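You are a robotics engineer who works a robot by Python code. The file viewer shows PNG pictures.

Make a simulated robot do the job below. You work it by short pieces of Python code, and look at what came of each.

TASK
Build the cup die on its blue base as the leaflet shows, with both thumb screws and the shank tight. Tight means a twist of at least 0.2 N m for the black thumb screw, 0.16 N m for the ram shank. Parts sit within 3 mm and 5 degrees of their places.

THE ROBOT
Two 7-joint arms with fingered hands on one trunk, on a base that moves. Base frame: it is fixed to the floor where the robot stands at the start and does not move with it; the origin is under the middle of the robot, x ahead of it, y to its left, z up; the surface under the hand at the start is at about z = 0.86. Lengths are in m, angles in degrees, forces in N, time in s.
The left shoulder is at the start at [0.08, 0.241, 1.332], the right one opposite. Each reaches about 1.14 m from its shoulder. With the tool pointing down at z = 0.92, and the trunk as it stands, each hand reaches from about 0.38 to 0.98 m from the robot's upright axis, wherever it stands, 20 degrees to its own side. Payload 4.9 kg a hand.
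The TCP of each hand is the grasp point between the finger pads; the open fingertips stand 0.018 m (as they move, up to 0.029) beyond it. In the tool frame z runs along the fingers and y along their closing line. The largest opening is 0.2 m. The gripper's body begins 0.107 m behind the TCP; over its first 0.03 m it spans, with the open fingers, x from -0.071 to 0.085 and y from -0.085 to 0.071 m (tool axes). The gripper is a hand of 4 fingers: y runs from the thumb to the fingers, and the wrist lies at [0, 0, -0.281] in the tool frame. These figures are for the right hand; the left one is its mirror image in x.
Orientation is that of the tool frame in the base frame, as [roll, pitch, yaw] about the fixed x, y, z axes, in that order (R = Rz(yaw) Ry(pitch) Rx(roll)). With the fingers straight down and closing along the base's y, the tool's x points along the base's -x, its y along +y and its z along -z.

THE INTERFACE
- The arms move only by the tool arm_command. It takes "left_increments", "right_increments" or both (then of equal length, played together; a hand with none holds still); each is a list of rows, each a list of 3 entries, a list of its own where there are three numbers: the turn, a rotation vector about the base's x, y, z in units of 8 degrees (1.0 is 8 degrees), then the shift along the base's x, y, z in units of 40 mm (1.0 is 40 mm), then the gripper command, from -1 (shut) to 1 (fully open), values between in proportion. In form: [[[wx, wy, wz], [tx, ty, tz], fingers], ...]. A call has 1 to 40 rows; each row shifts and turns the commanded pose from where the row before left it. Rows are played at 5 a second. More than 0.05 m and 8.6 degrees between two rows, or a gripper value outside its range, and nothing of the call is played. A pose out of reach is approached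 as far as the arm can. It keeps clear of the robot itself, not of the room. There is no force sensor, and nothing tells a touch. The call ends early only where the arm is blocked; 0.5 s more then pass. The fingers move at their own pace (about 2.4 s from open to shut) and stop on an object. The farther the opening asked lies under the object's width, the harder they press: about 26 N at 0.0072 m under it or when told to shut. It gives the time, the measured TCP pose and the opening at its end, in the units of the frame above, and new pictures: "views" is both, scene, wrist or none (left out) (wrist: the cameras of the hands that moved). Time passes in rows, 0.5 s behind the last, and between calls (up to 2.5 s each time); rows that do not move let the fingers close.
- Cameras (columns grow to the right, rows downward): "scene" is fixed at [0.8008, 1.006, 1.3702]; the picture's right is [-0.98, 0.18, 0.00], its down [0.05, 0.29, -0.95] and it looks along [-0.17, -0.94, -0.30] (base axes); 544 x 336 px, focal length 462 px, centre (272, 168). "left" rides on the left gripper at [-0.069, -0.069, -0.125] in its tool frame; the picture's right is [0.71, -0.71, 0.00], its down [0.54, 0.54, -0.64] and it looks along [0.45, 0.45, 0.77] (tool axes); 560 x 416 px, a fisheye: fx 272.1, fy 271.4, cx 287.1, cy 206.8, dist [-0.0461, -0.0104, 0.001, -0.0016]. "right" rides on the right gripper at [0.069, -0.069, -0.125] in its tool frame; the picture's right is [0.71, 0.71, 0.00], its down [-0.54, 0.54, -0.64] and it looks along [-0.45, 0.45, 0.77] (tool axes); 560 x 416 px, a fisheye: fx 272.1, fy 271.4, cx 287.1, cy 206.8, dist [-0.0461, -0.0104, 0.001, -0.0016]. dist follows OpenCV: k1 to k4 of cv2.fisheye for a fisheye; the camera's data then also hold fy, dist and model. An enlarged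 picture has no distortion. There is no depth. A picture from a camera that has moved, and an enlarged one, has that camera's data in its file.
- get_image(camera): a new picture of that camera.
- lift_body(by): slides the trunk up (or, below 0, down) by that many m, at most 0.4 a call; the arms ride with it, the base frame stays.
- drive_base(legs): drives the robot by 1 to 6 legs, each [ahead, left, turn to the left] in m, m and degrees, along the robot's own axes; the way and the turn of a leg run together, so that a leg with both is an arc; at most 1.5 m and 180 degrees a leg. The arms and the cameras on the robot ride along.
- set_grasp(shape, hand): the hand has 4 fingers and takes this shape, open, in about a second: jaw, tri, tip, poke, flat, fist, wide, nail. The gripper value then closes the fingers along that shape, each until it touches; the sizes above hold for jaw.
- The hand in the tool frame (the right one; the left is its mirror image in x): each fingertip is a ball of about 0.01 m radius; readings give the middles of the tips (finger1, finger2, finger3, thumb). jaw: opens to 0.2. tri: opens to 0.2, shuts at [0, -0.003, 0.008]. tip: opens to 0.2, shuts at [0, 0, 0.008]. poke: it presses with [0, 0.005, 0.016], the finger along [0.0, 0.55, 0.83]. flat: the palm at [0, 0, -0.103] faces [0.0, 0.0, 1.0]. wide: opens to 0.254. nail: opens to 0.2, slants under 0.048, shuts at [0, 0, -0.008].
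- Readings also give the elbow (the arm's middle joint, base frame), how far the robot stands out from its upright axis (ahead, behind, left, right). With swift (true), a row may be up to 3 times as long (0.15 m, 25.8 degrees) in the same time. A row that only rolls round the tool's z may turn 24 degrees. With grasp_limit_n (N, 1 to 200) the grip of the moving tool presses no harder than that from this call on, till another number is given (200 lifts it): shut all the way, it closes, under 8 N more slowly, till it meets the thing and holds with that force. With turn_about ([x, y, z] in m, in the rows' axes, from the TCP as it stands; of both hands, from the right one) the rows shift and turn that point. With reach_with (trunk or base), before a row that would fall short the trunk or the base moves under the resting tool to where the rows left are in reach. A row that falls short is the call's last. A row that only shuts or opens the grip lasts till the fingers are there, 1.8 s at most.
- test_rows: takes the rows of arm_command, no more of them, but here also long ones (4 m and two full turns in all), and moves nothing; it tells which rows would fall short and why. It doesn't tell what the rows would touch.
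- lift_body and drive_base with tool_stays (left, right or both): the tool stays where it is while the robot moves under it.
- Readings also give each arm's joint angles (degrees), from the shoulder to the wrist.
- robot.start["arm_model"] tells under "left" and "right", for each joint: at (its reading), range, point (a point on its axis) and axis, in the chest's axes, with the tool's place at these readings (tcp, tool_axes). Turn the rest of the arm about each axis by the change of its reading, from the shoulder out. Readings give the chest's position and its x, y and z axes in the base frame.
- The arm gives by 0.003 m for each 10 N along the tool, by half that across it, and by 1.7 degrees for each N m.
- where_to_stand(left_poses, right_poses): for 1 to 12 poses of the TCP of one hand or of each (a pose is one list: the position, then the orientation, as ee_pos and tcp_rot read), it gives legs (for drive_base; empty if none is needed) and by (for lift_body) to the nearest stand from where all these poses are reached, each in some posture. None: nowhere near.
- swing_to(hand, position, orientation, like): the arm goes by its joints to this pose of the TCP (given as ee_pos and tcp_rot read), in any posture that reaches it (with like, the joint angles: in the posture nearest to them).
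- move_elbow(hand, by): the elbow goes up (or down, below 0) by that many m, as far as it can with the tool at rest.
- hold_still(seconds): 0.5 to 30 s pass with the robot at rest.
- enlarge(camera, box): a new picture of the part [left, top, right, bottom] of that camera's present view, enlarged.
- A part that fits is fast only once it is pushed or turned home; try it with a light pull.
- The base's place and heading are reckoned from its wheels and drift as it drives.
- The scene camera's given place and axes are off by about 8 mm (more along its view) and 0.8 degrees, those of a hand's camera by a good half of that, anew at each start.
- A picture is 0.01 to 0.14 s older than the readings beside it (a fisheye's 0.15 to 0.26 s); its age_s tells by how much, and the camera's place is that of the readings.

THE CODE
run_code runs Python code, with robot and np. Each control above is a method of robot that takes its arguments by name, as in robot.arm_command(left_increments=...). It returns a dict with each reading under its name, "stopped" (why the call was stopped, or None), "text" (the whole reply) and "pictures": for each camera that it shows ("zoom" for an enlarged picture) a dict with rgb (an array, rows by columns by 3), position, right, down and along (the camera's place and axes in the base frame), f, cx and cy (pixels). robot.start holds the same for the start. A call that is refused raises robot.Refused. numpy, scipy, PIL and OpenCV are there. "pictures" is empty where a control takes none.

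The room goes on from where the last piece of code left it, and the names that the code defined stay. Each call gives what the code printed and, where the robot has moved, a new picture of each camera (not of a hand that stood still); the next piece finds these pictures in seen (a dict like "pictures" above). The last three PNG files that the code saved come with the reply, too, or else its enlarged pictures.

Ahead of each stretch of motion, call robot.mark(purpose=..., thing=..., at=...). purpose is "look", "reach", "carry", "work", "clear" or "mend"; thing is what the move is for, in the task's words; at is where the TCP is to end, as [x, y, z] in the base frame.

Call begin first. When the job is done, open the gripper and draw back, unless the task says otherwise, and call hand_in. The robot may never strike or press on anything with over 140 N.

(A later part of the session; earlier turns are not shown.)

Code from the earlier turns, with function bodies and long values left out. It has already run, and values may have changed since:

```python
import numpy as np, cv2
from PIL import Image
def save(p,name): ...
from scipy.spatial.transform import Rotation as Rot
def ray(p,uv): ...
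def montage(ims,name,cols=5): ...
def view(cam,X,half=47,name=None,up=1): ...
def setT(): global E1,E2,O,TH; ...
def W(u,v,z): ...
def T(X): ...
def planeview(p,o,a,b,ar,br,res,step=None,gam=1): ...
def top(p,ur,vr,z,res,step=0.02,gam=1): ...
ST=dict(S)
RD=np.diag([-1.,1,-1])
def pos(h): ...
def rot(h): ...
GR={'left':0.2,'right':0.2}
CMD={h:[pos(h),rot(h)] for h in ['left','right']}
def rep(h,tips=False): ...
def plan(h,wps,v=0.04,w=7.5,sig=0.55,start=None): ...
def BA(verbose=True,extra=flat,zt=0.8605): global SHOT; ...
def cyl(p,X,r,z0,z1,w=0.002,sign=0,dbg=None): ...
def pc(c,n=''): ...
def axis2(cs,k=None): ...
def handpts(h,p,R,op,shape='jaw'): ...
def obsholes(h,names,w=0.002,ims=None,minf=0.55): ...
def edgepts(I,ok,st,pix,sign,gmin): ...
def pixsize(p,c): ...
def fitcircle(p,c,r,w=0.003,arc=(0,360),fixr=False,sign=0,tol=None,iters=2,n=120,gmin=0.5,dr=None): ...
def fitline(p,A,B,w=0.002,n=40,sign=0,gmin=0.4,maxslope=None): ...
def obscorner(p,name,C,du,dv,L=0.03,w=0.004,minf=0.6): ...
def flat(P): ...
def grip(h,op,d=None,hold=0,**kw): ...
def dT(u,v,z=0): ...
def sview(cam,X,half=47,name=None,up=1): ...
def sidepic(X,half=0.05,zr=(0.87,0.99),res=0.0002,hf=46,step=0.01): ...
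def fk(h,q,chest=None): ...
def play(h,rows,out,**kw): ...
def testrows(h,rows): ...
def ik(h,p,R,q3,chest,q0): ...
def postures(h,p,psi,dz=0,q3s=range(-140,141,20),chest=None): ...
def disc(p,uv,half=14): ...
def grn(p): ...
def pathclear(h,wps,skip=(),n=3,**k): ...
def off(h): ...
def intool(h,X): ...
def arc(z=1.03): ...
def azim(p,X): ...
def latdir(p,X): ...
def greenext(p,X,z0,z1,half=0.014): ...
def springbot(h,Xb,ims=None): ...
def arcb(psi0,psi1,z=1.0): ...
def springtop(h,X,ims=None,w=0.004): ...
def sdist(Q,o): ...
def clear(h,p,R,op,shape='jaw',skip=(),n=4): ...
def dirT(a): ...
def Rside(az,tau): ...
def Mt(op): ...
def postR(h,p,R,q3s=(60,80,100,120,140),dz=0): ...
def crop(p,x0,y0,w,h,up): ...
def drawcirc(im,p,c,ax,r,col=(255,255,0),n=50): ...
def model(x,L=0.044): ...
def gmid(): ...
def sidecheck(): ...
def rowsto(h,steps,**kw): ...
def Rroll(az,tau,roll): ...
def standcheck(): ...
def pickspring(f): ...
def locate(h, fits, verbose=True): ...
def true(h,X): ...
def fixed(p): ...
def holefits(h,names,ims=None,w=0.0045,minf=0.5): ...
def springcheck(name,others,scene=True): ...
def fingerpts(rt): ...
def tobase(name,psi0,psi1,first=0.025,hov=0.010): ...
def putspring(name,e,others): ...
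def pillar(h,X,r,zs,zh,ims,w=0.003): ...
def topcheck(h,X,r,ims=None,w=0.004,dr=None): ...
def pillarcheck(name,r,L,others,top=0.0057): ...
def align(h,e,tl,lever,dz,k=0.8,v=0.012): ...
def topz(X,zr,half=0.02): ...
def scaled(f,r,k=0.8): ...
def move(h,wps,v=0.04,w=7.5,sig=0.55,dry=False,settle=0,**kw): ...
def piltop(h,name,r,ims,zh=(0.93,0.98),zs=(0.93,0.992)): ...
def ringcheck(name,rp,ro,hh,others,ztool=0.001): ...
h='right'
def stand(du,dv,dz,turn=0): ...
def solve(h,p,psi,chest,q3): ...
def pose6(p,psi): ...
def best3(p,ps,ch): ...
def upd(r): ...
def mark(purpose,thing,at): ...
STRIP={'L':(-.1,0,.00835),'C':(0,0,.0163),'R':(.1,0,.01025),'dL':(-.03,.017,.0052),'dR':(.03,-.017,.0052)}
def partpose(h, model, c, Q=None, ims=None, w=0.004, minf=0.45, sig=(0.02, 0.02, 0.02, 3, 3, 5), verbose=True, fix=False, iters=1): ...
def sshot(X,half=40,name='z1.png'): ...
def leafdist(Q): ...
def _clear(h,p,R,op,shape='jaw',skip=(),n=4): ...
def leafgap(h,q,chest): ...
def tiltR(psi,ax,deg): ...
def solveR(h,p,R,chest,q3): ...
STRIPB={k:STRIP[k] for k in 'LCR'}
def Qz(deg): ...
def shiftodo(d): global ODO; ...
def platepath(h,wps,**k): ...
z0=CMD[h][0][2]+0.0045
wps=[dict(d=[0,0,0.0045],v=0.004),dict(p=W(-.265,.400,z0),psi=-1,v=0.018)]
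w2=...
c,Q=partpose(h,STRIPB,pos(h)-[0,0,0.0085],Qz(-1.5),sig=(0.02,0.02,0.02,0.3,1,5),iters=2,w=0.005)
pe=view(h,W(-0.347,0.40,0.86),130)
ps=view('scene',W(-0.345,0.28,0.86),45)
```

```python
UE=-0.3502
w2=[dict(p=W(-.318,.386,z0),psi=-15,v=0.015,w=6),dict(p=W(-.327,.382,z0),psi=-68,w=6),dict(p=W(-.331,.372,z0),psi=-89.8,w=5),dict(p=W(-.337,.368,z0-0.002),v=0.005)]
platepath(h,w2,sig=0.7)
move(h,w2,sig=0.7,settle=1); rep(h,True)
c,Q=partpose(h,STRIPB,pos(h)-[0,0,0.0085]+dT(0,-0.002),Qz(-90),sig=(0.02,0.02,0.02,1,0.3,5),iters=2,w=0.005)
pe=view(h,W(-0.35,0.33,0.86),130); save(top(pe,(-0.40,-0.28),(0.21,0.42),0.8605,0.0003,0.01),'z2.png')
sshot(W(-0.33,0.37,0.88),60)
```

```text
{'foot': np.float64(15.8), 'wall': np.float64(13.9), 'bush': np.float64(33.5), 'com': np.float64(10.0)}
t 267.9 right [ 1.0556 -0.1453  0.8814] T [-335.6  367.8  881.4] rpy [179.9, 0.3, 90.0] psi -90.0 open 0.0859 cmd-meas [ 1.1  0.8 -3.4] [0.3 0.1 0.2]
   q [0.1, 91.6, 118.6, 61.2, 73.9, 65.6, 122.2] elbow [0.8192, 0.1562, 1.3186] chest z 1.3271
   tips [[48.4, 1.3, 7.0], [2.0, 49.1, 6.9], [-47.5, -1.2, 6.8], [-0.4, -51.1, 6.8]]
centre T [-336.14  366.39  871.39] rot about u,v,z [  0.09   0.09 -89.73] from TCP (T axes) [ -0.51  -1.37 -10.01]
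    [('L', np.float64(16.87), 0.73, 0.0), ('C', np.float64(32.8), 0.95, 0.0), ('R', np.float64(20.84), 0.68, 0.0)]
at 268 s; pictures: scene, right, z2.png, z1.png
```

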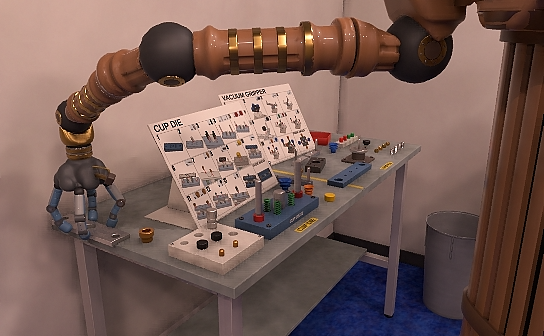

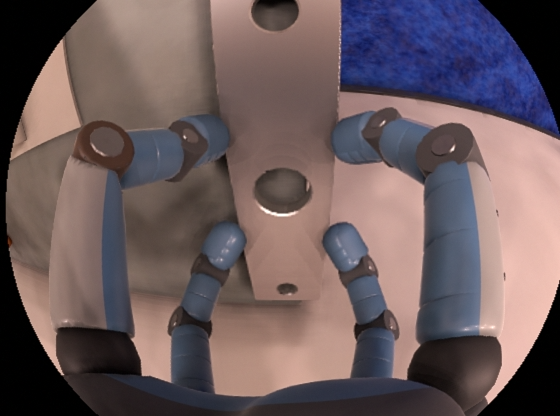

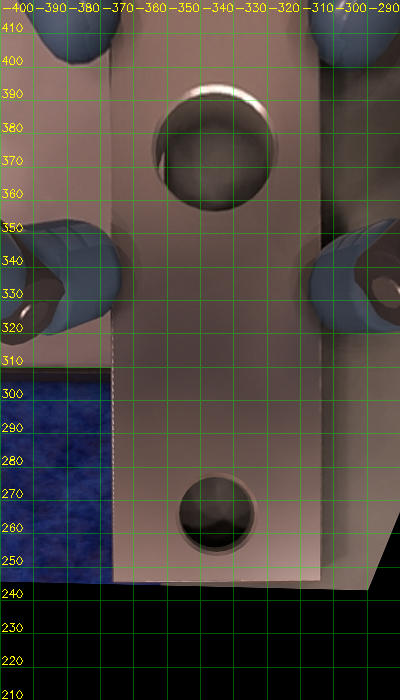

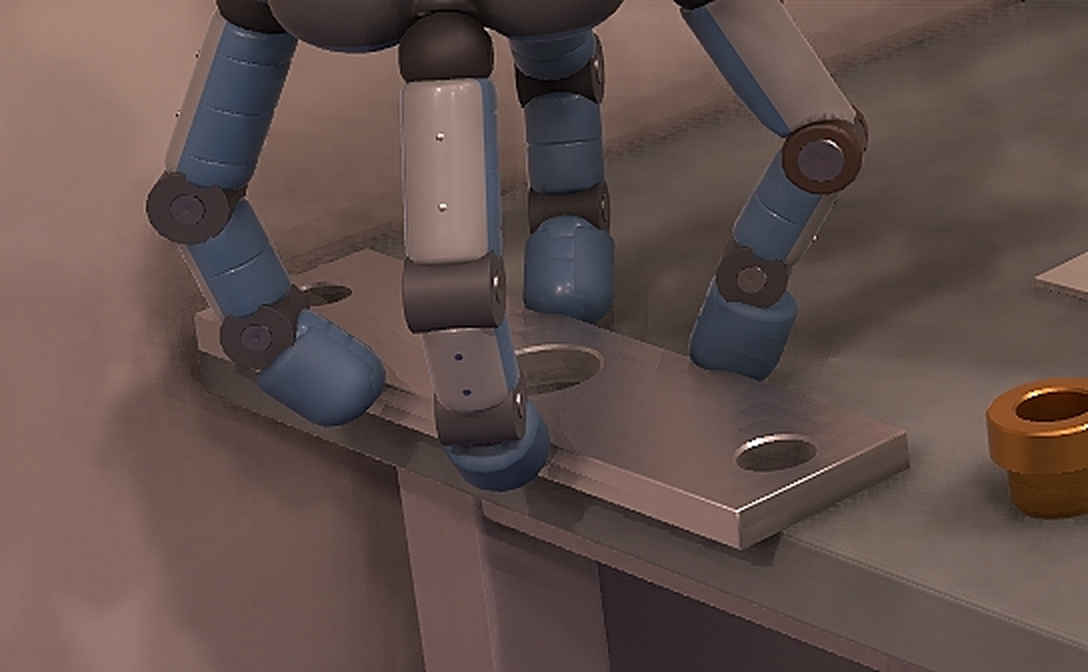

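```python
from PIL import ImageDraw
VP=0.3664; WP=57.5; TP=10.0
def hand2d(o,i):
    o=np.array(o,float); i=np.array(i,float); D=np.linalg.norm(o-i); ex=(o-i)/D; up=np.array([-ex[1],ex[0]]); m=(o+i)/2; rt=D/np.sqrt(2)
    sg=np.radians(np.interp(rt,[10,22,40.5,63,110],[67,60.5,45,36,-7])); rj=rt+26*np.sin(sg); hj=26*np.cos(sg)
    rk=np.interp(rt,[10,22,40.5,110],[62,68,74.7,93]); hk=np.interp(rt,[10,22,40.5,110],[50,53,56.5,63])
    F=[np.array([m+s*ex*r/np.sqrt(2)+up*hh for r,hh in [(rt,0),(rj,hj),(rk,hk),(54,115)]]) for s in (1,-1)]
    return F,m+8*up,np.degrees(np.arctan2(-ex[1],ex[0])),2*(rt-10)
def plate2d(th,px):
    # th<=90: pivot at px; th>90: pivot at px-TP
    if th<=90: a=np.radians(th); e=np.array([np.cos(a),np.sin(a)]); n=np.array([-e[1],e[0]]); P=np.array([px,0.]); return np.array([P,P+WP*e,P+WP*e+TP*n,P+TP*n])
    a=np.radians(th); e=np.array([np.cos(a),np.sin(a)]); n=np.array([-e[1],e[0]]); P=np.array([px-TP,0.]); return np.array([P-TP*n,P-TP*n+WP*e,P+WP*e,P])
def gap2d(F,C):
    pts=np.concatenate([np.linspace(F[k],F[k+1],15) for k in range(3)]); c0=C.mean(0); e=(C[1]-C[0])/WP; n=(C[3]-C[0])/TP
    L=np.c_[(pts-c0)@e,(pts-c0)@n]; q=np.clip(L,[-WP/2,-TP/2],[WP/2,TP/2]); d=np.linalg.norm(L-q,axis=1)-9.5; k=d.argmin(); cp=c0+q[k,0]*e+q[k,1]*n
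    nn=cp-pts[k]; return d[k],cp,nn/(np.linalg.norm(nn)+1e-9)
def draw2d(items,name):
    ims=[]
    for F,C,tx in items:
        im=Image.new('RGB',(330,300),'white'); d=ImageDraw.Draw(im); f=lambda p:(110-1.6*p[0]+0,230-1.6*p[1])
        d.rectangle([f((0,0)),f((-140,-25))],fill=(170,170,170)); d.polygon([f(p) for p in C],fill=(200,120,60))
        for G in F:
            for p in np.concatenate([np.linspace(G[k],G[k+1],15) for k in range(3)]): x,y=f(p); d.ellipse([x-15,y-15,x+15,y+15],outline=(60,90,200))
        d.text((4,4),tx,fill='black'); ims.append(np.array(im))
    montage(ims,name)
SEQ=[((28,12),(-56,12)),((25,-10),(-56,12)),((19,-8),(-57,14)),((12,6),(-59,22)),((0,19),(-61,30)),((-15,32),(-63,38)),((-28,39),(-64,41)),((-33.5,40),(-62.5,40))]
px=-42.8; items=[]
for j,(o,i) in enumerate(SEQ):
    F,tc,ph,op=hand2d(o,i); th=0
    if j>1:
        th=90
        while th>0 and gap2d(F[0],plate2d(th-0.5,px))[0]>0: th-=0.5
    C=plate2d(th,px); g,cp,nn=gap2d(F[0],C); gi=gap2d(F[1],C)[0]; tx='th %.0f phi %.0f op %.0f n %.0f gi %.1f'%(th,ph,op,np.degrees(np.arctan2(nn[1],-nn[0])),gi); print(o,i,tx,'g %.1f'%g); items.append((F,C,tx))
draw2d(items,'z1.png')
```

```text
(28, 12) (-56, 12) th 0 phi -0 op 99 n -9 gi 3.9 g 3.9
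(25, -10) (-56, 12) th 0 phi 15 op 99 n 44 gi 3.9 g 4.9
(19, -8) (-57, 14) th 2 phi 16 op 92 n 47 gi 5.0 g 0.3
(12, 6) (-59, 22) th 20 phi 13 op 83 n 39 gi 8.5 g 0.1
(0, 19) (-61, 30) th 38 phi 10 op 68 n 47 gi 15.3 g 0.2
(-15, 32) (-63, 38) th 62 phi 7 op 48 n 28 gi 16.2 g 0.0
(-28, 39) (-64, 41) th 82 phi 3 op 31 n 8 gi 6.9 g 0.1
(-33.5, 40) (-62.5, 40) th 90 phi -0 op 21 n 0 gi 0.2 g -0.2
at 268 s; pictures: z1.png
```

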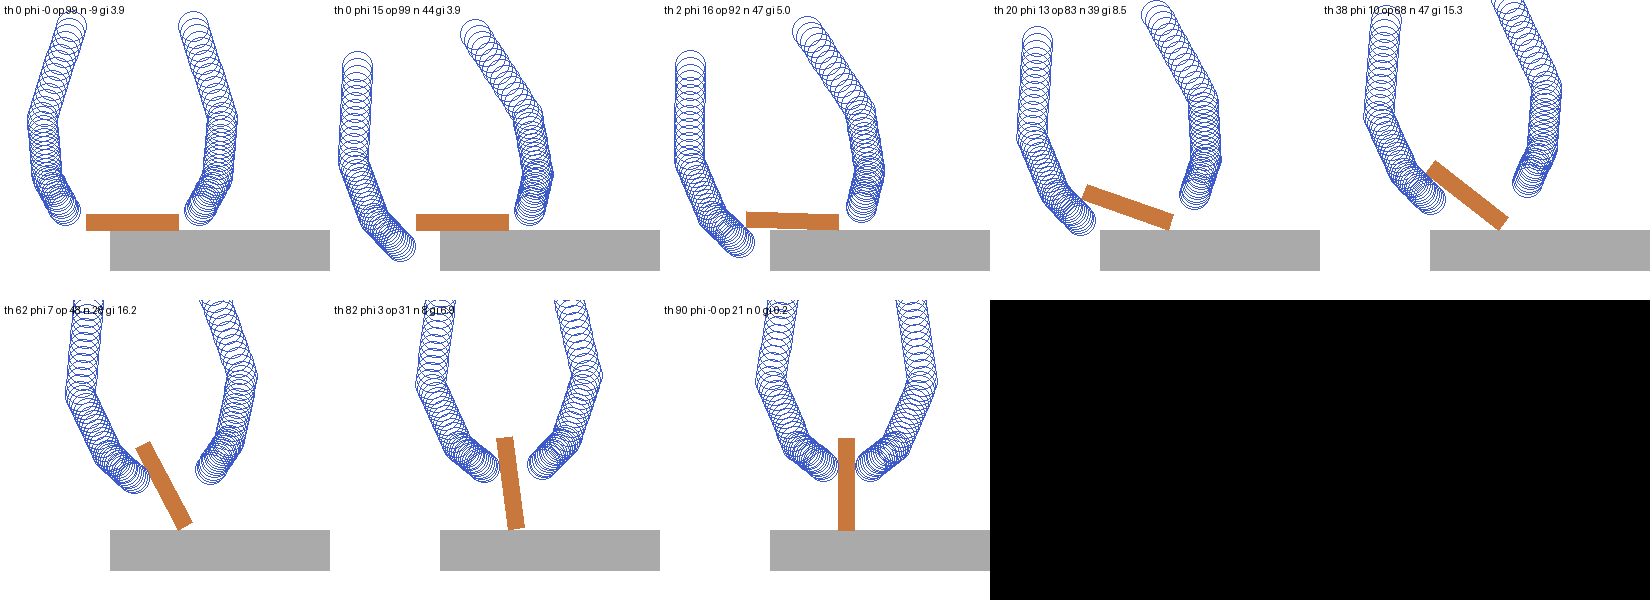

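```python
PSF=-88.6; ZOFF=0.8605
def wp2d(o,i,**k):
    F,tc,ph,op=hand2d(o,i); return dict(p=W(UE-tc[0]/1e3,VP,ZOFF+tc[1]/1e3)+BIAS,R=tiltR(PSF,E2,-ph),g=op/1e3,**k)
def tips2d():
    P=pos(h)+np.array(ST[h+'_fingertips'])@rot(h).T; L=[((UE-T(x)[0])*1e3,(x[2]-ZOFF)*1e3,T(x)[1]*1e3) for x in P]; print('tips x,z,v',np.round(L,1).tolist()); return np.array(L)
def look2d():
    tips2d(); sshot(W(UE+0.035,VP-0.03,0.885),55); save(view(h,pos(h)+dT(0,-0.035,-0.01),150),'z2.png')
BIAS=np.array([0.001,0.0005,-0.002])
grip(h,0.099,grasp_limit_n=200); tips2d()
wps=[wp2d((28,13),(-56,13),v=0.01),wp2d((26,-11),(-56,13),v=0.01,w=4),wp2d((19,-9),(-57,14),v=0.005,w=3)]
move(h,wps,sig=0.4,settle=1); rep(h,True); look2d()
```

```text
tips x,z,v [[30.3, 11.2, 325.6], [28.3, 11.7, 408.1], [-54.6, 11.9, 407.9], [-53.5, 11.8, 323.2]]
t 271.2 right [ 1.056  -0.1425  0.8692] T [-337.9  366.1  869.2] rpy [-168.2, 11.8, 92.6] psi -87.4 open 0.0912 cmd-meas [-1.8 -2.9 -0.5] [-0.02  0.28 -0.  ]
   q [-2.7, 84.6, 110.3, 50.8, 63.7, 70.3, 136.7] elbow [0.8131, 0.1772, 1.2725] chest z 1.3276
   tips [[55.2, 0.7, 7.6], [-0.8, 55.2, 8.3], [-54.2, -0.8, 8.3], [0.6, -55.1, 8.4]]
tips x,z,v [[23.4, -10.0, 327.6], [22.2, -10.1, 405.8], [-51.9, 12.0, 403.9], [-51.6, 11.6, 326.8]]
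at 271 s; pictures: scene, right, z1.png, z2.png
```

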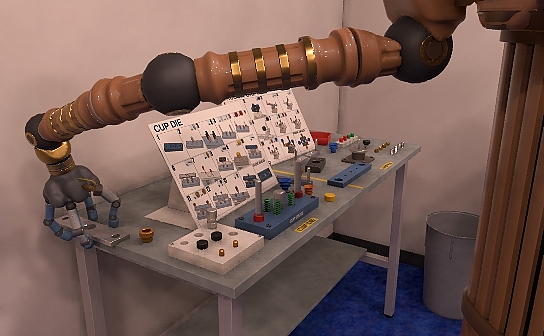

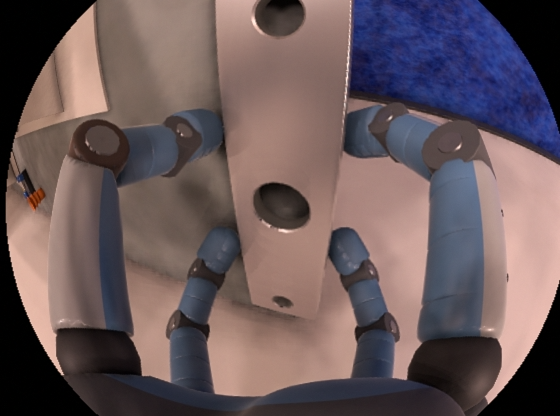

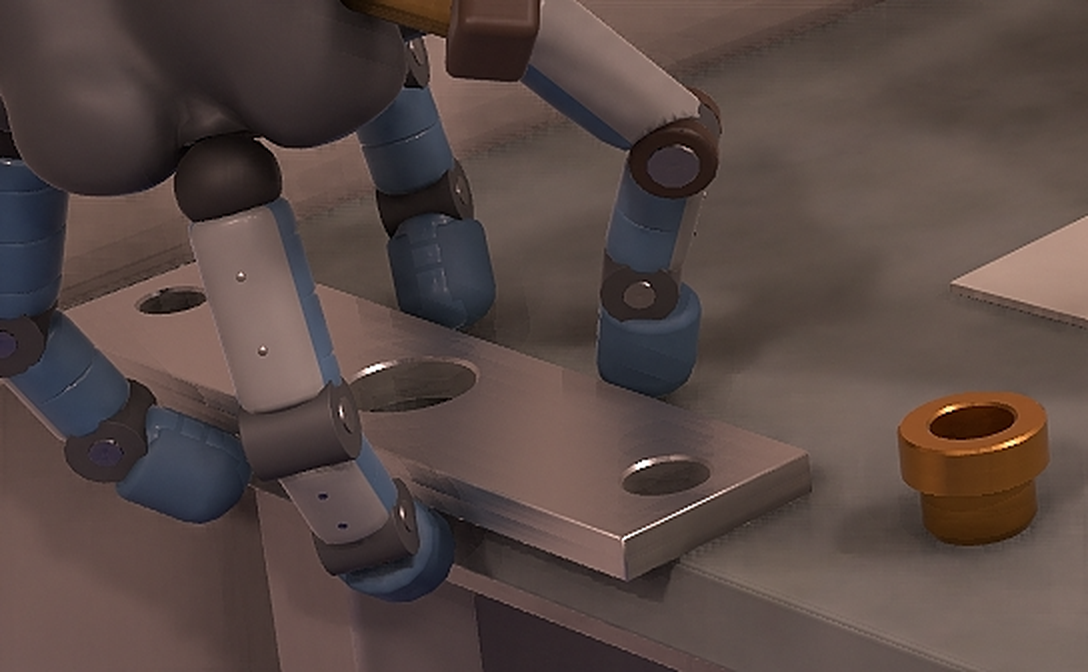

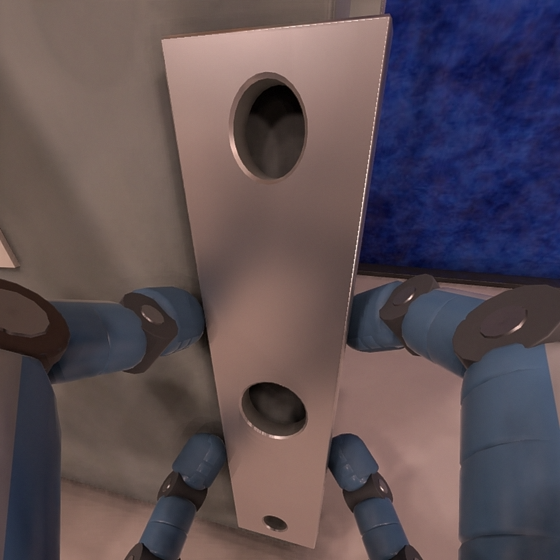

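```python
BIAS=dT(0.003,0,0)
wps=[wp2d((17,-8),(-58,14),v=0.004,w=3),wp2d((12,9),(-59,22),v=0.005,w=3),wp2d((2.5,24),(-61,30),v=0.005,w=3)]
move(h,wps,sig=0.45,settle=1); rep(h,True); look2d()
```

```text
t 273.5 right [ 1.0438 -0.156   0.896 ] T [-319.7  366.6  896. ] rpy [-176.0, 4.3, 91.5] psi -88.5 open 0.075 cmd-meas [-0.9 -0.6 -0.5] [ 0.49 -0.16  0.04]
   q [-1.5, 91.1, 115.1, 61.4, 70.4, 67.2, 123.5] elbow [0.8136, 0.1696, 1.3199] chest z 1.3277
   tips [[59.7, 0.2, 11.1], [0.6, 58.1, 11.0], [-46.8, 0.2, 8.3], [-0.2, -44.7, 8.4]]
tips x,z,v [[10.5, 20.0, 324.6], [9.7, 20.5, 407.3], [-64.1, 30.7, 399.9], [-62.9, 30.3, 335.2]]
at 273 s; pictures: scene, right, z1.png, z2.png
```

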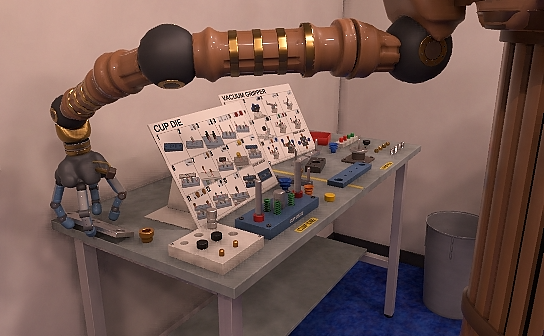

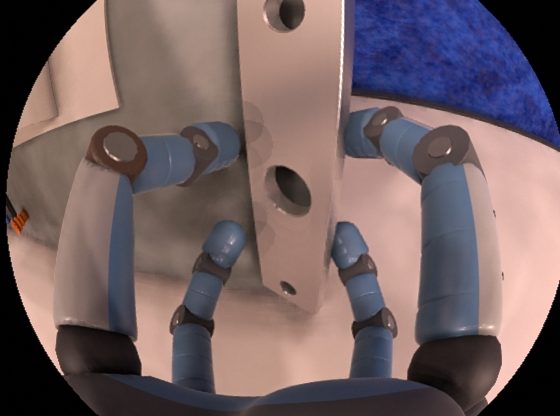

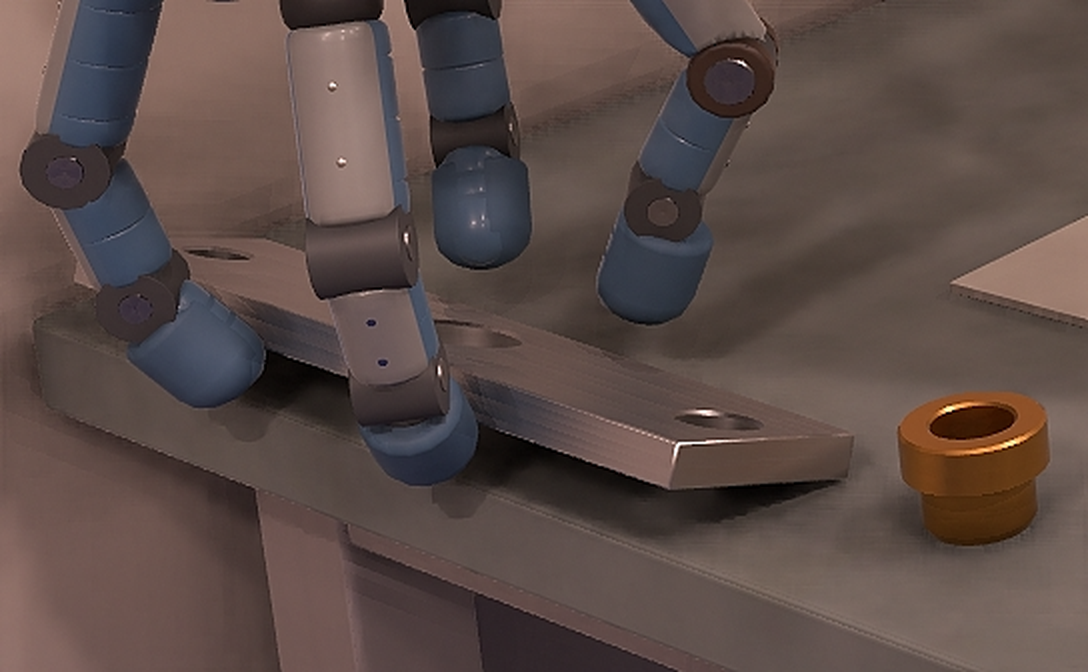

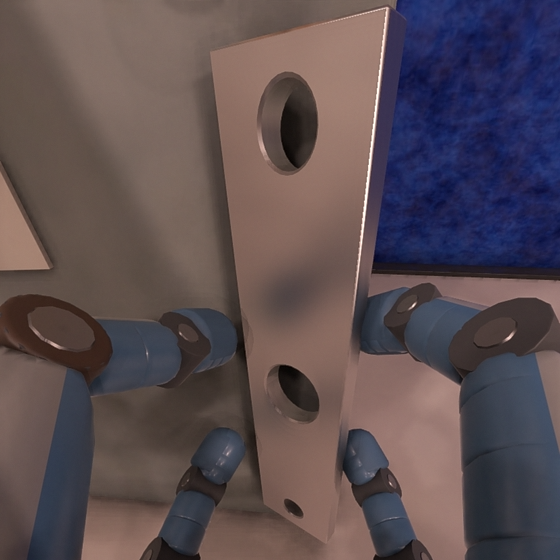

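```python
def onv(p,uv,v):
    d=ray(p,np.array(uv,float)); t=(v-T(p['position'])[1])/(d@E2); X=p['position']+d*t; return np.array([(UE-T(X)[0])*1e3,(X[2]-ZOFF)*1e3])
def endview(name='z1.png',xr=(-0.125,0.035),zr=(-0.01,0.075),v=None):
    v=v or VP-0.118; p=view('scene',W(UE-np.mean(xr),v,0.885),42)
    im=planeview(p,W(UE,v,ZOFF),E1,np.array([0,0,1.]),(-xr[1],-xr[0]),zr,0.00016,0.01,0.8); save(im,name); return p
p=endview()
```

```text
at 273 s; pictures: z1.png
```

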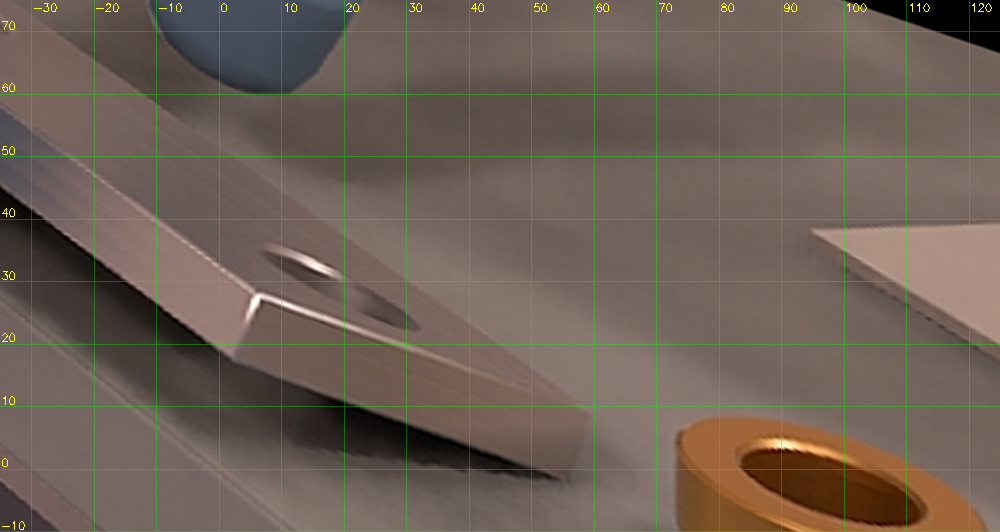

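```python
def X2(x,z): return W(UE-x/1e3,VP,ZOFF+z/1e3)
def arcwps(c0,steps,v=0.005,w=3,g=None):
    # c0: contact point now (x,z); steps: (x,z,dphi) of that hand-fixed point
    p0,R0=CMD[h]; a=X2(*c0); out=[]
    for s in steps:
        Qr=Rot.from_rotvec(-E2*np.radians(s[2])).as_matrix(); w_=dict(p=X2(s[0],s[1])+(p0-pos(h))+Qr@(pos(h)-a),R=Qr@R0,v=v,w=w)
        if len(s)>3: w_['g']=s[3]
        out.append(w_)
    return out
wps=arcwps((-0.4,20),[(-6.5,30.5,5),(-15,40.2,8),(-24.5,47,7),(-32,50.5,5)])
move(h,wps,sig=0.45,settle=1); rep(h,True); tips2d(); p=endview(); sshot(W(UE+0.045,VP-0.03,0.895),55,'z2.png')
```

```text
t 276.1 right [ 1.0232 -0.1757  0.9313] T [-291.3  365.3  931.3] rpy [-172.3, 7.4, 91.7] psi -88.3 open 0.0711 cmd-meas [-1.1 -2.7 -2.8] [ 0.08 -0.3   0.21]
   q [-2.5, 92.2, 111.7, 63.5, 67.0, 69.3, 123.5] elbow [0.815, 0.1794, 1.3318] chest z 1.3276
   tips [[46.0, -0.1, 7.9], [-0.2, 45.2, 7.7], [-44.9, 0.0, 8.6], [-0.2, -44.7, 8.4]]
tips x,z,v [[-28.4, 57.1, 332.7], [-29.2, 57.3, 397.4], [-91.8, 68.1, 396.9], [-91.6, 68.5, 333.7]]
at 276 s; pictures: scene, right, z1.png, z2.png
```

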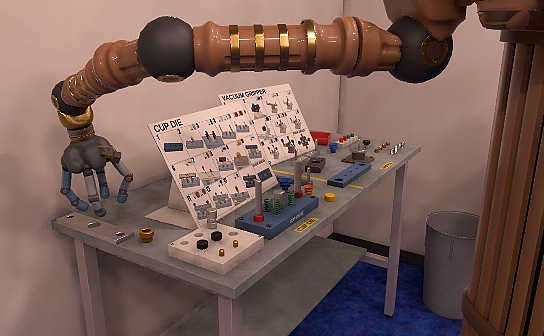

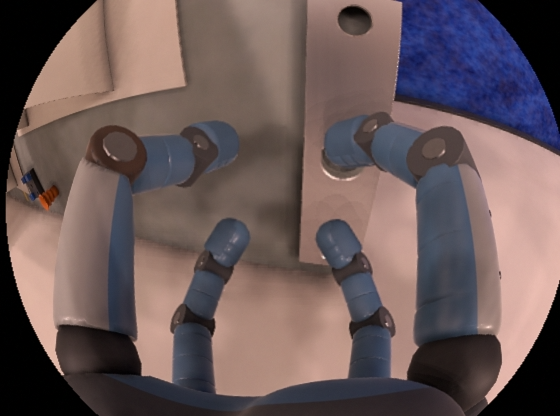

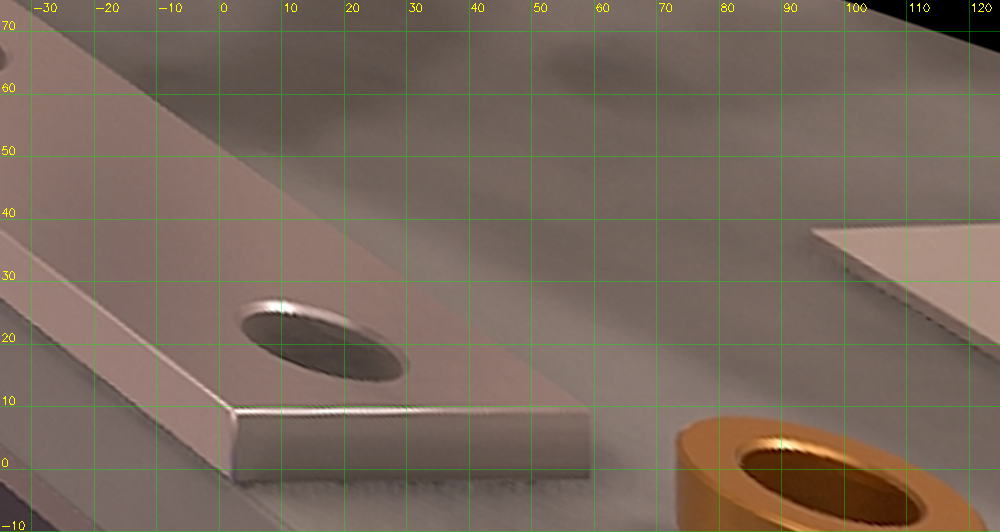

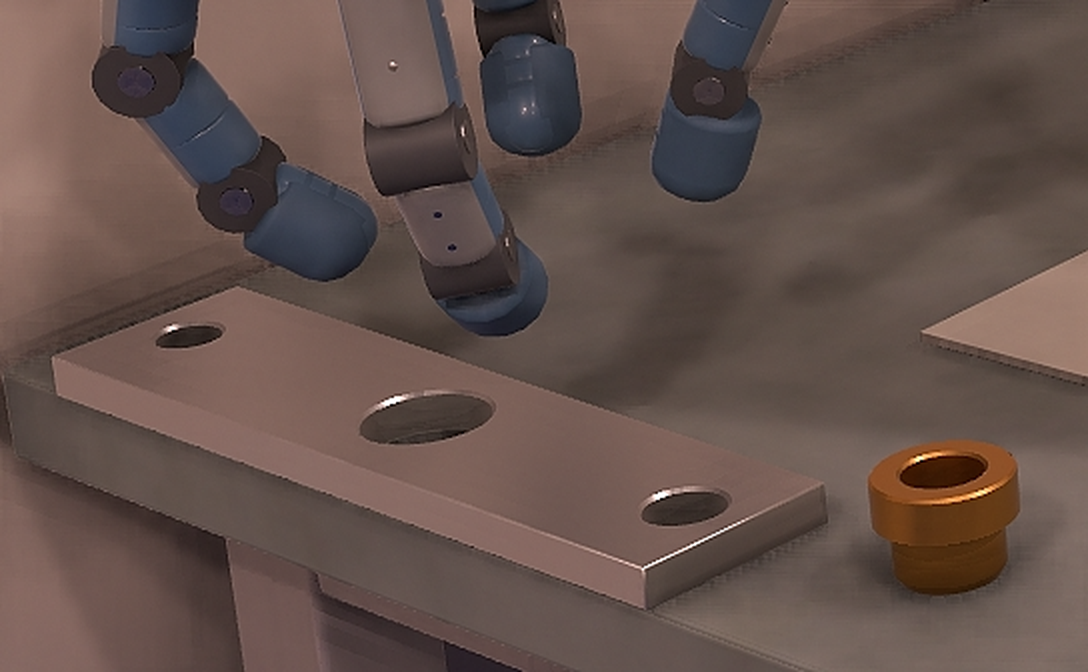

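```python
TP=11.0
ims=[]; c,Q=partpose(h,{k:STRIP[k] for k in 'LCR'},W(-.3215,.3664,.8705),Qz(-90),ims=ims,sig=(0.02,0.02,0.004,0.5,0.3,5),iters=2,w=0.005)
pe=view(h,W(-0.35,0.30,0.86),110); save(top(pe,(-0.38,-0.27),(0.21,0.33),0.8605,0.0002,0.01),'z2.png')
SEQ=[((30,-24),(-50,14)),((11.5,-18),(-48,12.5)),((10.5,-2),(-52,20)),((6,8),(-57.5,28)),((-1,19),(-65,38)),((-9,29),(-74.5,43)),((-17,33),(-83.5,40))]
px=-37.5; items=[]
for j,(o,i) in enumerate(SEQ):
    F,tc,ph,op=hand2d(o,i); th=0
    if j>1:
        th=90
        while th>0 and gap2d(F[0],plate2d(th-0.5,px))[0]>0: th-=0.5
    C=plate2d(th,px); g,cp,nn=gap2d(F[0],C); gi=gap2d(F[1],C)[0]; tx='th %.0f phi %.0f op %.0f n %.0f gi %.1f'%(th,ph,op,np.degrees(np.arctan2(nn[1],-nn[0])),gi); print(o,i,tx,'g %.1f'%g); items.append((F,C,tx))
draw2d(items,'z1.png')
```

```text
centre T [-324.43  365.63  871.46] rot about u,v,z [ -0.    -0.   -89.71] from TCP (T axes) [-33.16   0.34 -59.84]
    [('C', np.float64(32.97), 0.6, 0.0), ('R', np.float64(19.85), 1.0, 0.0)]
(30, -24) (-50, 14) th 0 phi 25 op 105 n 52 gi 3.4 g 15.7
(11.5, -18) (-48, 12.5) th 0 phi 27 op 75 n 60 gi 1.1 g 1.8
(10.5, -2) (-52, 20) th 16 phi 19 op 74 n 54 gi 5.3 g 0.2
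(6, 8) (-57.5, 28) th 28 phi 17 op 74 n 49 gi 14.0 g 0.5
(-1, 19) (-65, 38) th 41 phi 17 op 74 n 49 gi 26.2 g 0.1
(-9, 29) (-74.5, 43) th 60 phi 12 op 75 n 30 gi 33.2 g 0.3
(-17, 33) (-83.5, 40) th 72 phi 6 op 75 n 18 gi 35.4 g 0.1
at 276 s; pictures: z2.png, z1.png
```

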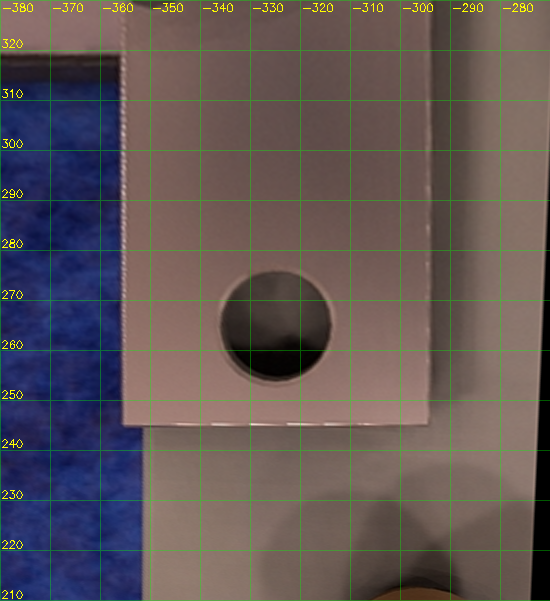

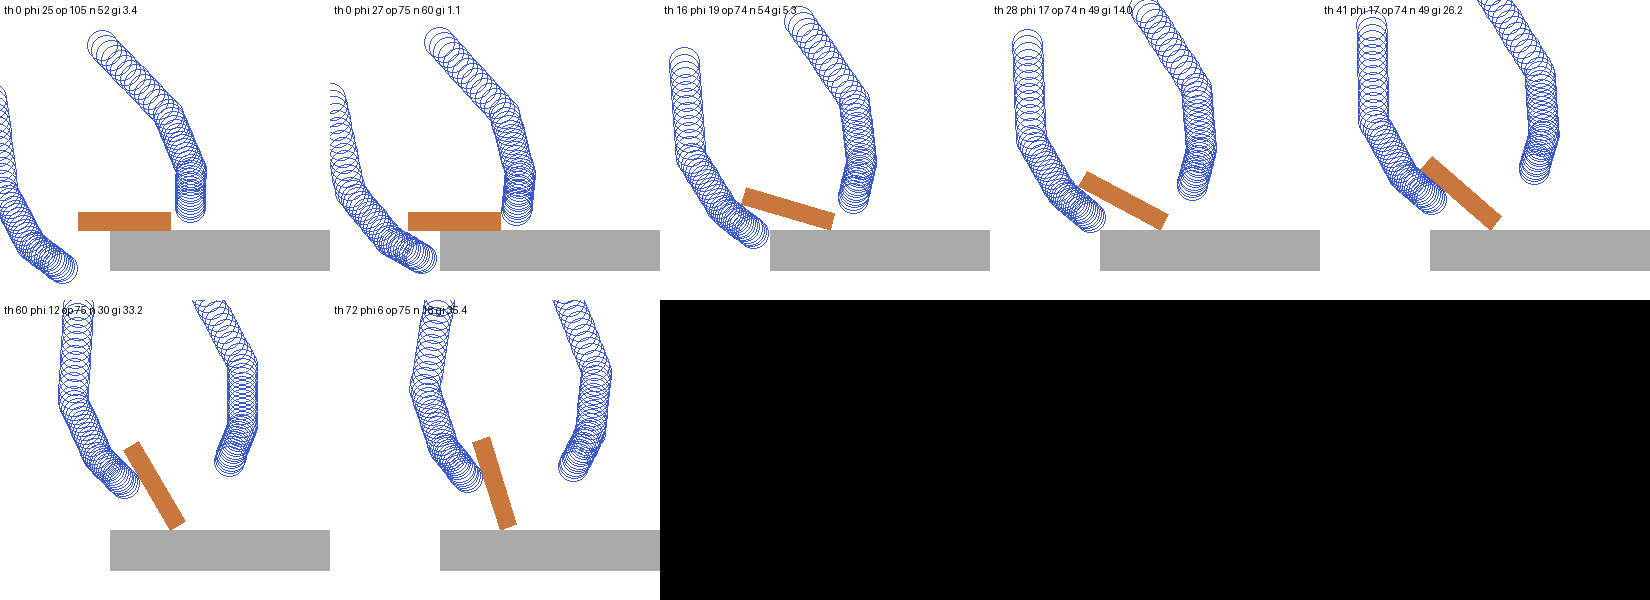

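```python
UE=-0.3508; VP=0.3656; BIAS=np.array([0,0,-0.0015])
wps=[wp2d((14,28),(-77,46),v=0.015,w=5),wp2d((22,-28),(-69,12),v=0.012,w=5),wp2d((42,-28),(-49,12),v=0.004)]
move(h,wps,sig=0.45,dry=True)
move(h,wps,sig=0.45,settle=1); rep(h,True); tips2d()
c,Q=partpose(h,STRIPB,W(UE+0.011,VP,.8705),Qz(-90),sig=(0.02,0.02,0.004,0.5,0.3,5),iters=2,w=0.005)
pe=view(h,W(-0.35,0.28,0.86),110); save(top(pe,(-0.39,-0.29),(0.22,0.32),0.8605,0.0002,0.01),'z2.png'); p=endview(xr=(-0.08,0.05),zr=(-0.03,0.04))
```

```text
13 every row is in reach
t 279.4 right [ 1.0645 -0.1327  0.859 ] T [-350.9  365.5  859. ] rpy [-162.5, 16.7, 93.8] psi -86.2 open 0.1206 cmd-meas [-0.2 -0.3 -0.7] [ 0.19 -0.2   0.19]
   q [-1.2, 80.0, 105.5, 39.4, 59.9, 75.9, 146.6] elbow [0.805, 0.1649, 1.2398] chest z 1.3277
   tips [[70.2, 0.4, 8.2], [0.6, 70.6, 8.0], [-70.7, 0.1, 7.7], [0.0, -70.5, 8.3]]
tips x,z,v [[42.5, -29.3, 316.3], [42.7, -29.3, 415.1], [-48.8, 11.8, 415.4], [-48.7, 11.2, 315.5]]
centre T [-339.2   366.24  869.81] rot about u,v,z [  0.14   0.14 -90.67] from TCP (T axes) [11.69  0.73 10.81]
    [('L', np.float64(16.78), 0.6, 0.1), ('C', np.float64(32.87), 0.95, 0.0), ('R', np.float64(20.89), 0.89, 0.0)]
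at 279 s; pictures: scene, right, z2.png, z1.png
```

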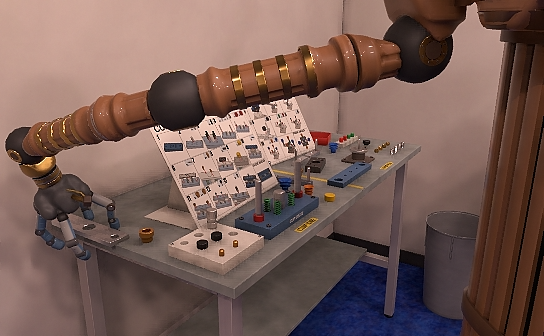

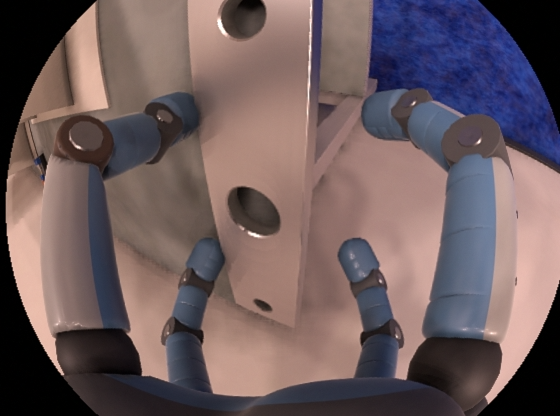

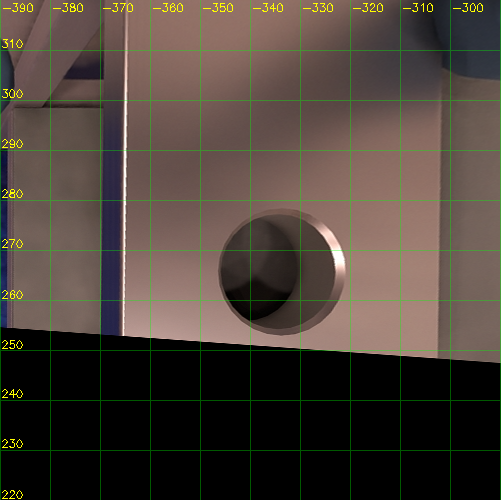

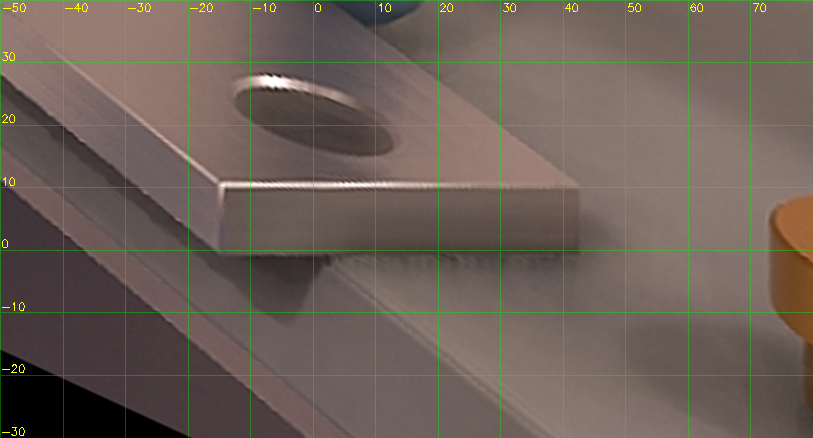

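```python
wfin=wp2d((11.3,-18),(-48.3,12.3)); gfin=wfin.pop('g'); print(gfin)
wps=[wp2d((44.6,-28),(-46.4,12),v=0.002,n=1.5)]
move(h,wps,sig=0.3,settle=0); tips2d()
move(h,[dict(wfin,v=0.008,w=3)],sig=0.35,settle=0); tips2d()
grip(h,gfin); rep(h,True); tips2d()
c,Q=partpose(h,STRIPB,W(UE+0.009,VP,.8705),Qz(-90.5),sig=(0.02,0.02,0.004,0.5,0.3,5),iters=2,w=0.005)
p=endview(xr=(-0.08,0.05),zr=(-0.03,0.04)); save(view(h,pos(h)+dT(0,-0.02,0),130),'z2.png')
```

```text
0.07455421725126805
tips x,z,v [[45.1, -28.8, 315.3], [45.3, -28.8, 414.1], [-45.2, 11.6, 414.0], [-44.8, 11.1, 315.7]]
tips x,z,v [[26.5, -26.8, 315.4], [27.3, -26.6, 414.3], [-60.4, 17.8, 413.7], [-62.3, 18.6, 315.3]]
t 283.2 right [ 1.0542 -0.1425  0.8639] T [-336.7  364.8  863.9] rpy [-160.3, 18.8, 94.8] psi -85.2 open 0.0745 cmd-meas [ 0.  -1.1 -0.6] [ 0.11  0.09 -0.14]
   q [-1.6, 79.5, 104.1, 40.0, 58.5, 76.5, 146.6] elbow [0.8091, 0.1689, 1.238] chest z 1.3276
   tips [[46.9, 0.0, 7.8], [-0.5, 47.4, 7.3], [-46.8, -0.6, 8.4], [0.3, -47.3, 8.2]]
tips x,z,v [[11.8, -18.7, 331.6], [12.2, -18.1, 398.7], [-47.7, 11.2, 397.6], [-47.5, 11.1, 331.2]]
centre T [-342.76  365.5   869.62] rot about u,v,z [  0.1    0.1  -90.25] from TCP (T axes) [-6.07  0.68  5.72]
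    [('L', np.float64(16.89), 0.54, 0.0), ('C', np.float64(32.86), 0.96, 0.0), ('R', np.float64(20.9), 0.69, 0.0)]
at 283 s; pictures: scene, right, z1.png, z2.png
```

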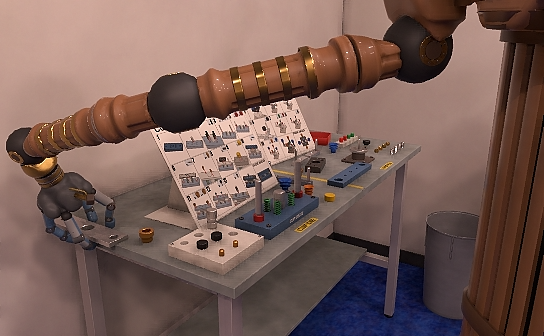

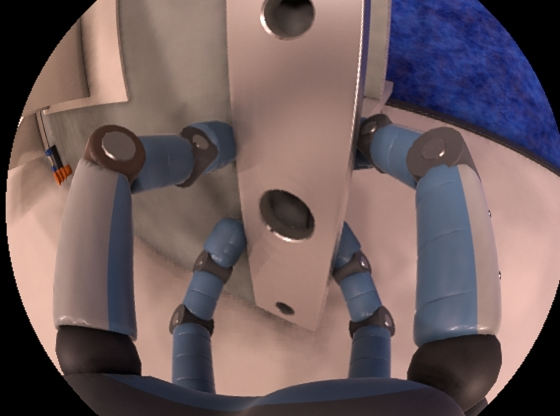

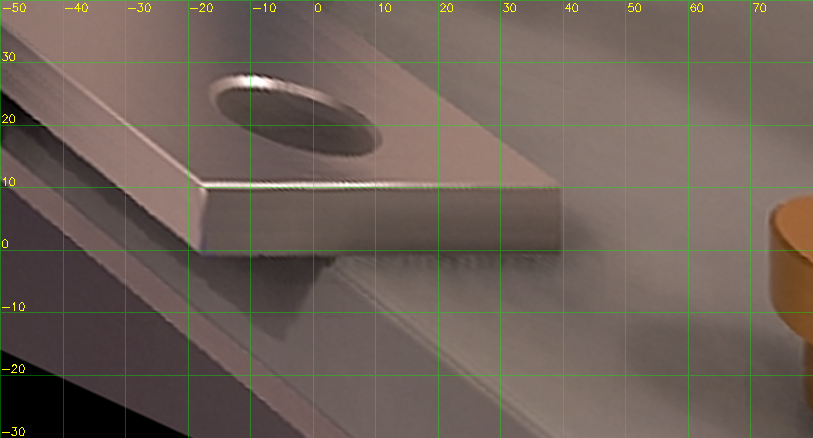

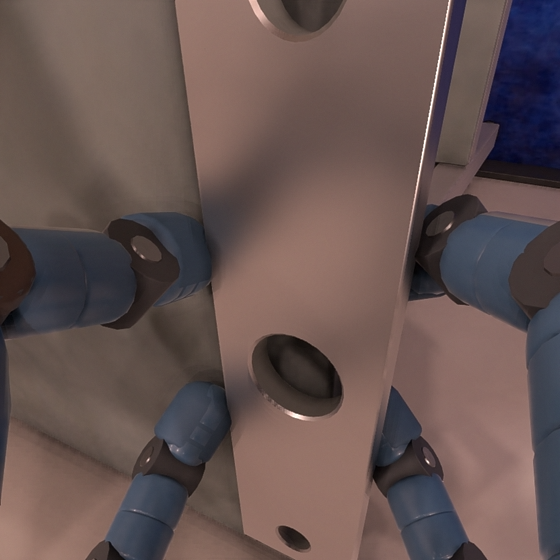

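```python
def wpo(o,ph,D=None,side=1,**k):
    D=D or (GR[h]*1e3/2+10)*np.sqrt(2); e=np.array([np.cos(np.radians(ph)),-np.sin(np.radians(ph))]); o=np.array(o,float)
    return wp2d(o,o-D*e,**k) if side==1 else wp2d(o+D*e,o,**k)
BIAS=dT(0.0015,0,0)
wps=[wpo((10.5,-3),22,v=0.005,w=3),wpo((5.5,9),20,v=0.005,w=3),wpo((-3,21),18,v=0.005,w=3)]
move(h,wps,sig=0.4,settle=1); rep(h,True); tips2d(); p=endview(); sshot(W(UE+0.025,VP-0.03,0.885),55,'z2.png')
```

```text
t 285.7 right [ 1.0414 -0.1557  0.8998] T [-318.3  364.7  899.8] rpy [-166.8, 12.9, 92.9] psi -87.1 open 0.0744 cmd-meas [-0.2 -1.6 -0.4] [ 0.3  -0.23 -0.01]
   q [-3.9, 86.4, 109.1, 54.7, 62.7, 71.0, 134.2] elbow [0.818, 0.1838, 1.2889] chest z 1.3302
   tips [[46.3, -0.7, 7.3], [-0.9, 45.2, 7.6], [-46.8, -0.6, 8.4], [0.3, -47.3, 8.2]]
tips x,z,v [[-4.2, 22.2, 331.4], [-5.1, 22.2, 397.2], [-66.9, 41.9, 397.4], [-66.6, 42.0, 331.0]]
at 286 s; pictures: scene, right, z1.png, z2.png
```

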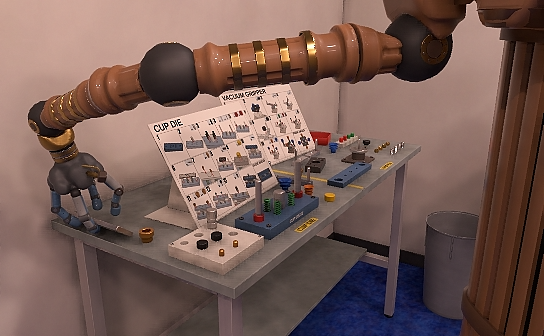

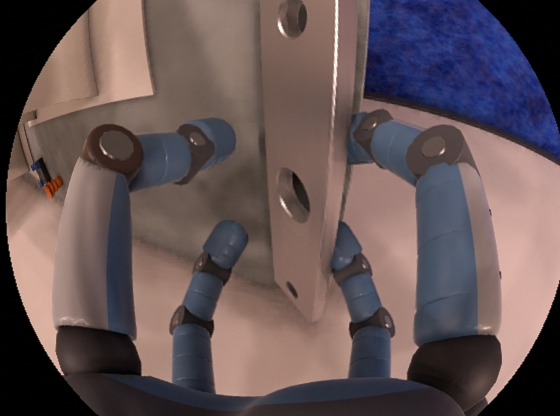

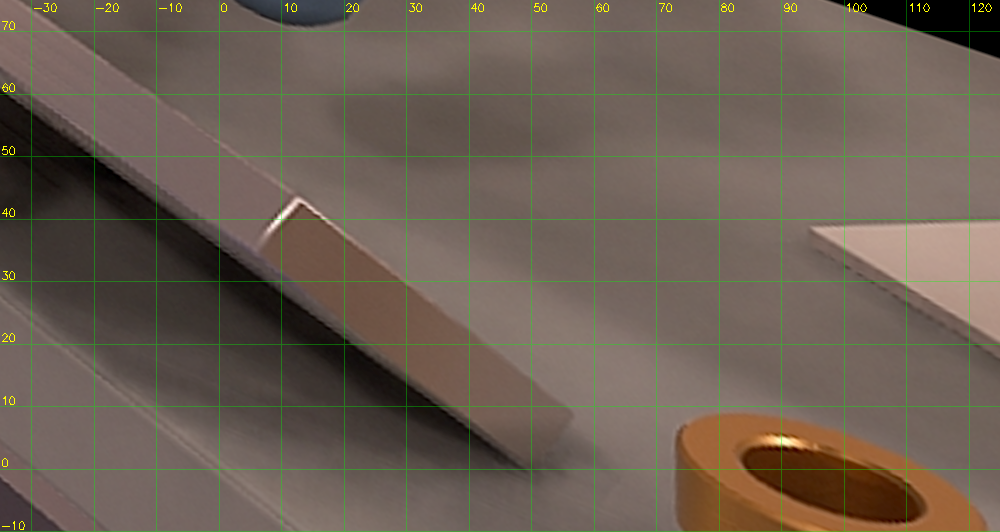

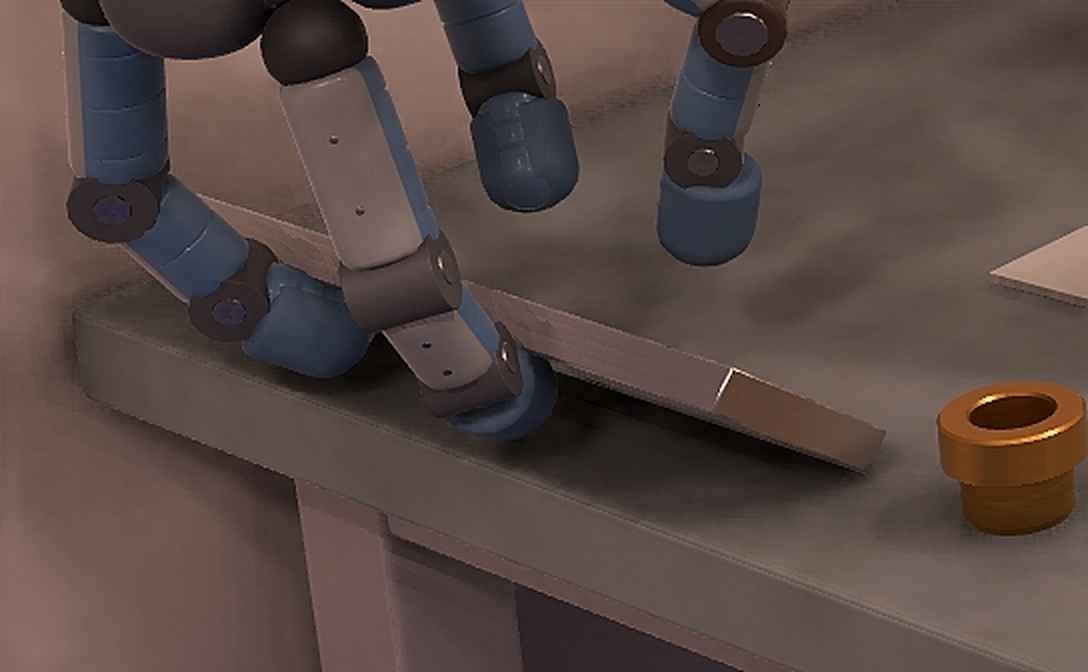

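```python
BIAS=dT(0.0005,0,-0.0008)
wps=[wpo((-13,30.8),14,v=0.005,w=3),wpo((-21.5,36.3),9,v=0.005,w=3),wpo((-27,38.5),4,v=0.005,w=3)]
move(h,wps,sig=0.4,settle=1); rep(h,True); tips2d(); p=endview(); save(view(h,pos(h)+dT(0,-0.035,-0.01),150),'z2.png')
```

```text
t 287.9 right [ 1.0234 -0.174   0.9104] T [-292.6  364.3  910.4] rpy [-177.1, 2.8, 91.6] psi -88.4 open 0.0749 cmd-meas [-0.5 -2.5 -1.9] [-0.02 -0.07 -0.13]
   q [-0.5, 93.1, 115.8, 65.5, 71.7, 66.8, 118.0] elbow [0.8124, 0.1605, 1.3345] chest z 1.3308
   tips [[47.0, 0.0, 7.4], [-0.2, 46.8, 8.1], [-46.8, -0.6, 8.4], [0.3, -47.3, 8.2]]
tips x,z,v [[-25.6, 40.2, 330.9], [-25.8, 39.5, 397.4], [-92.1, 43.8, 397.0], [-92.0, 44.1, 330.7]]
at 289 s; pictures: scene, right, z1.png, z2.png
```

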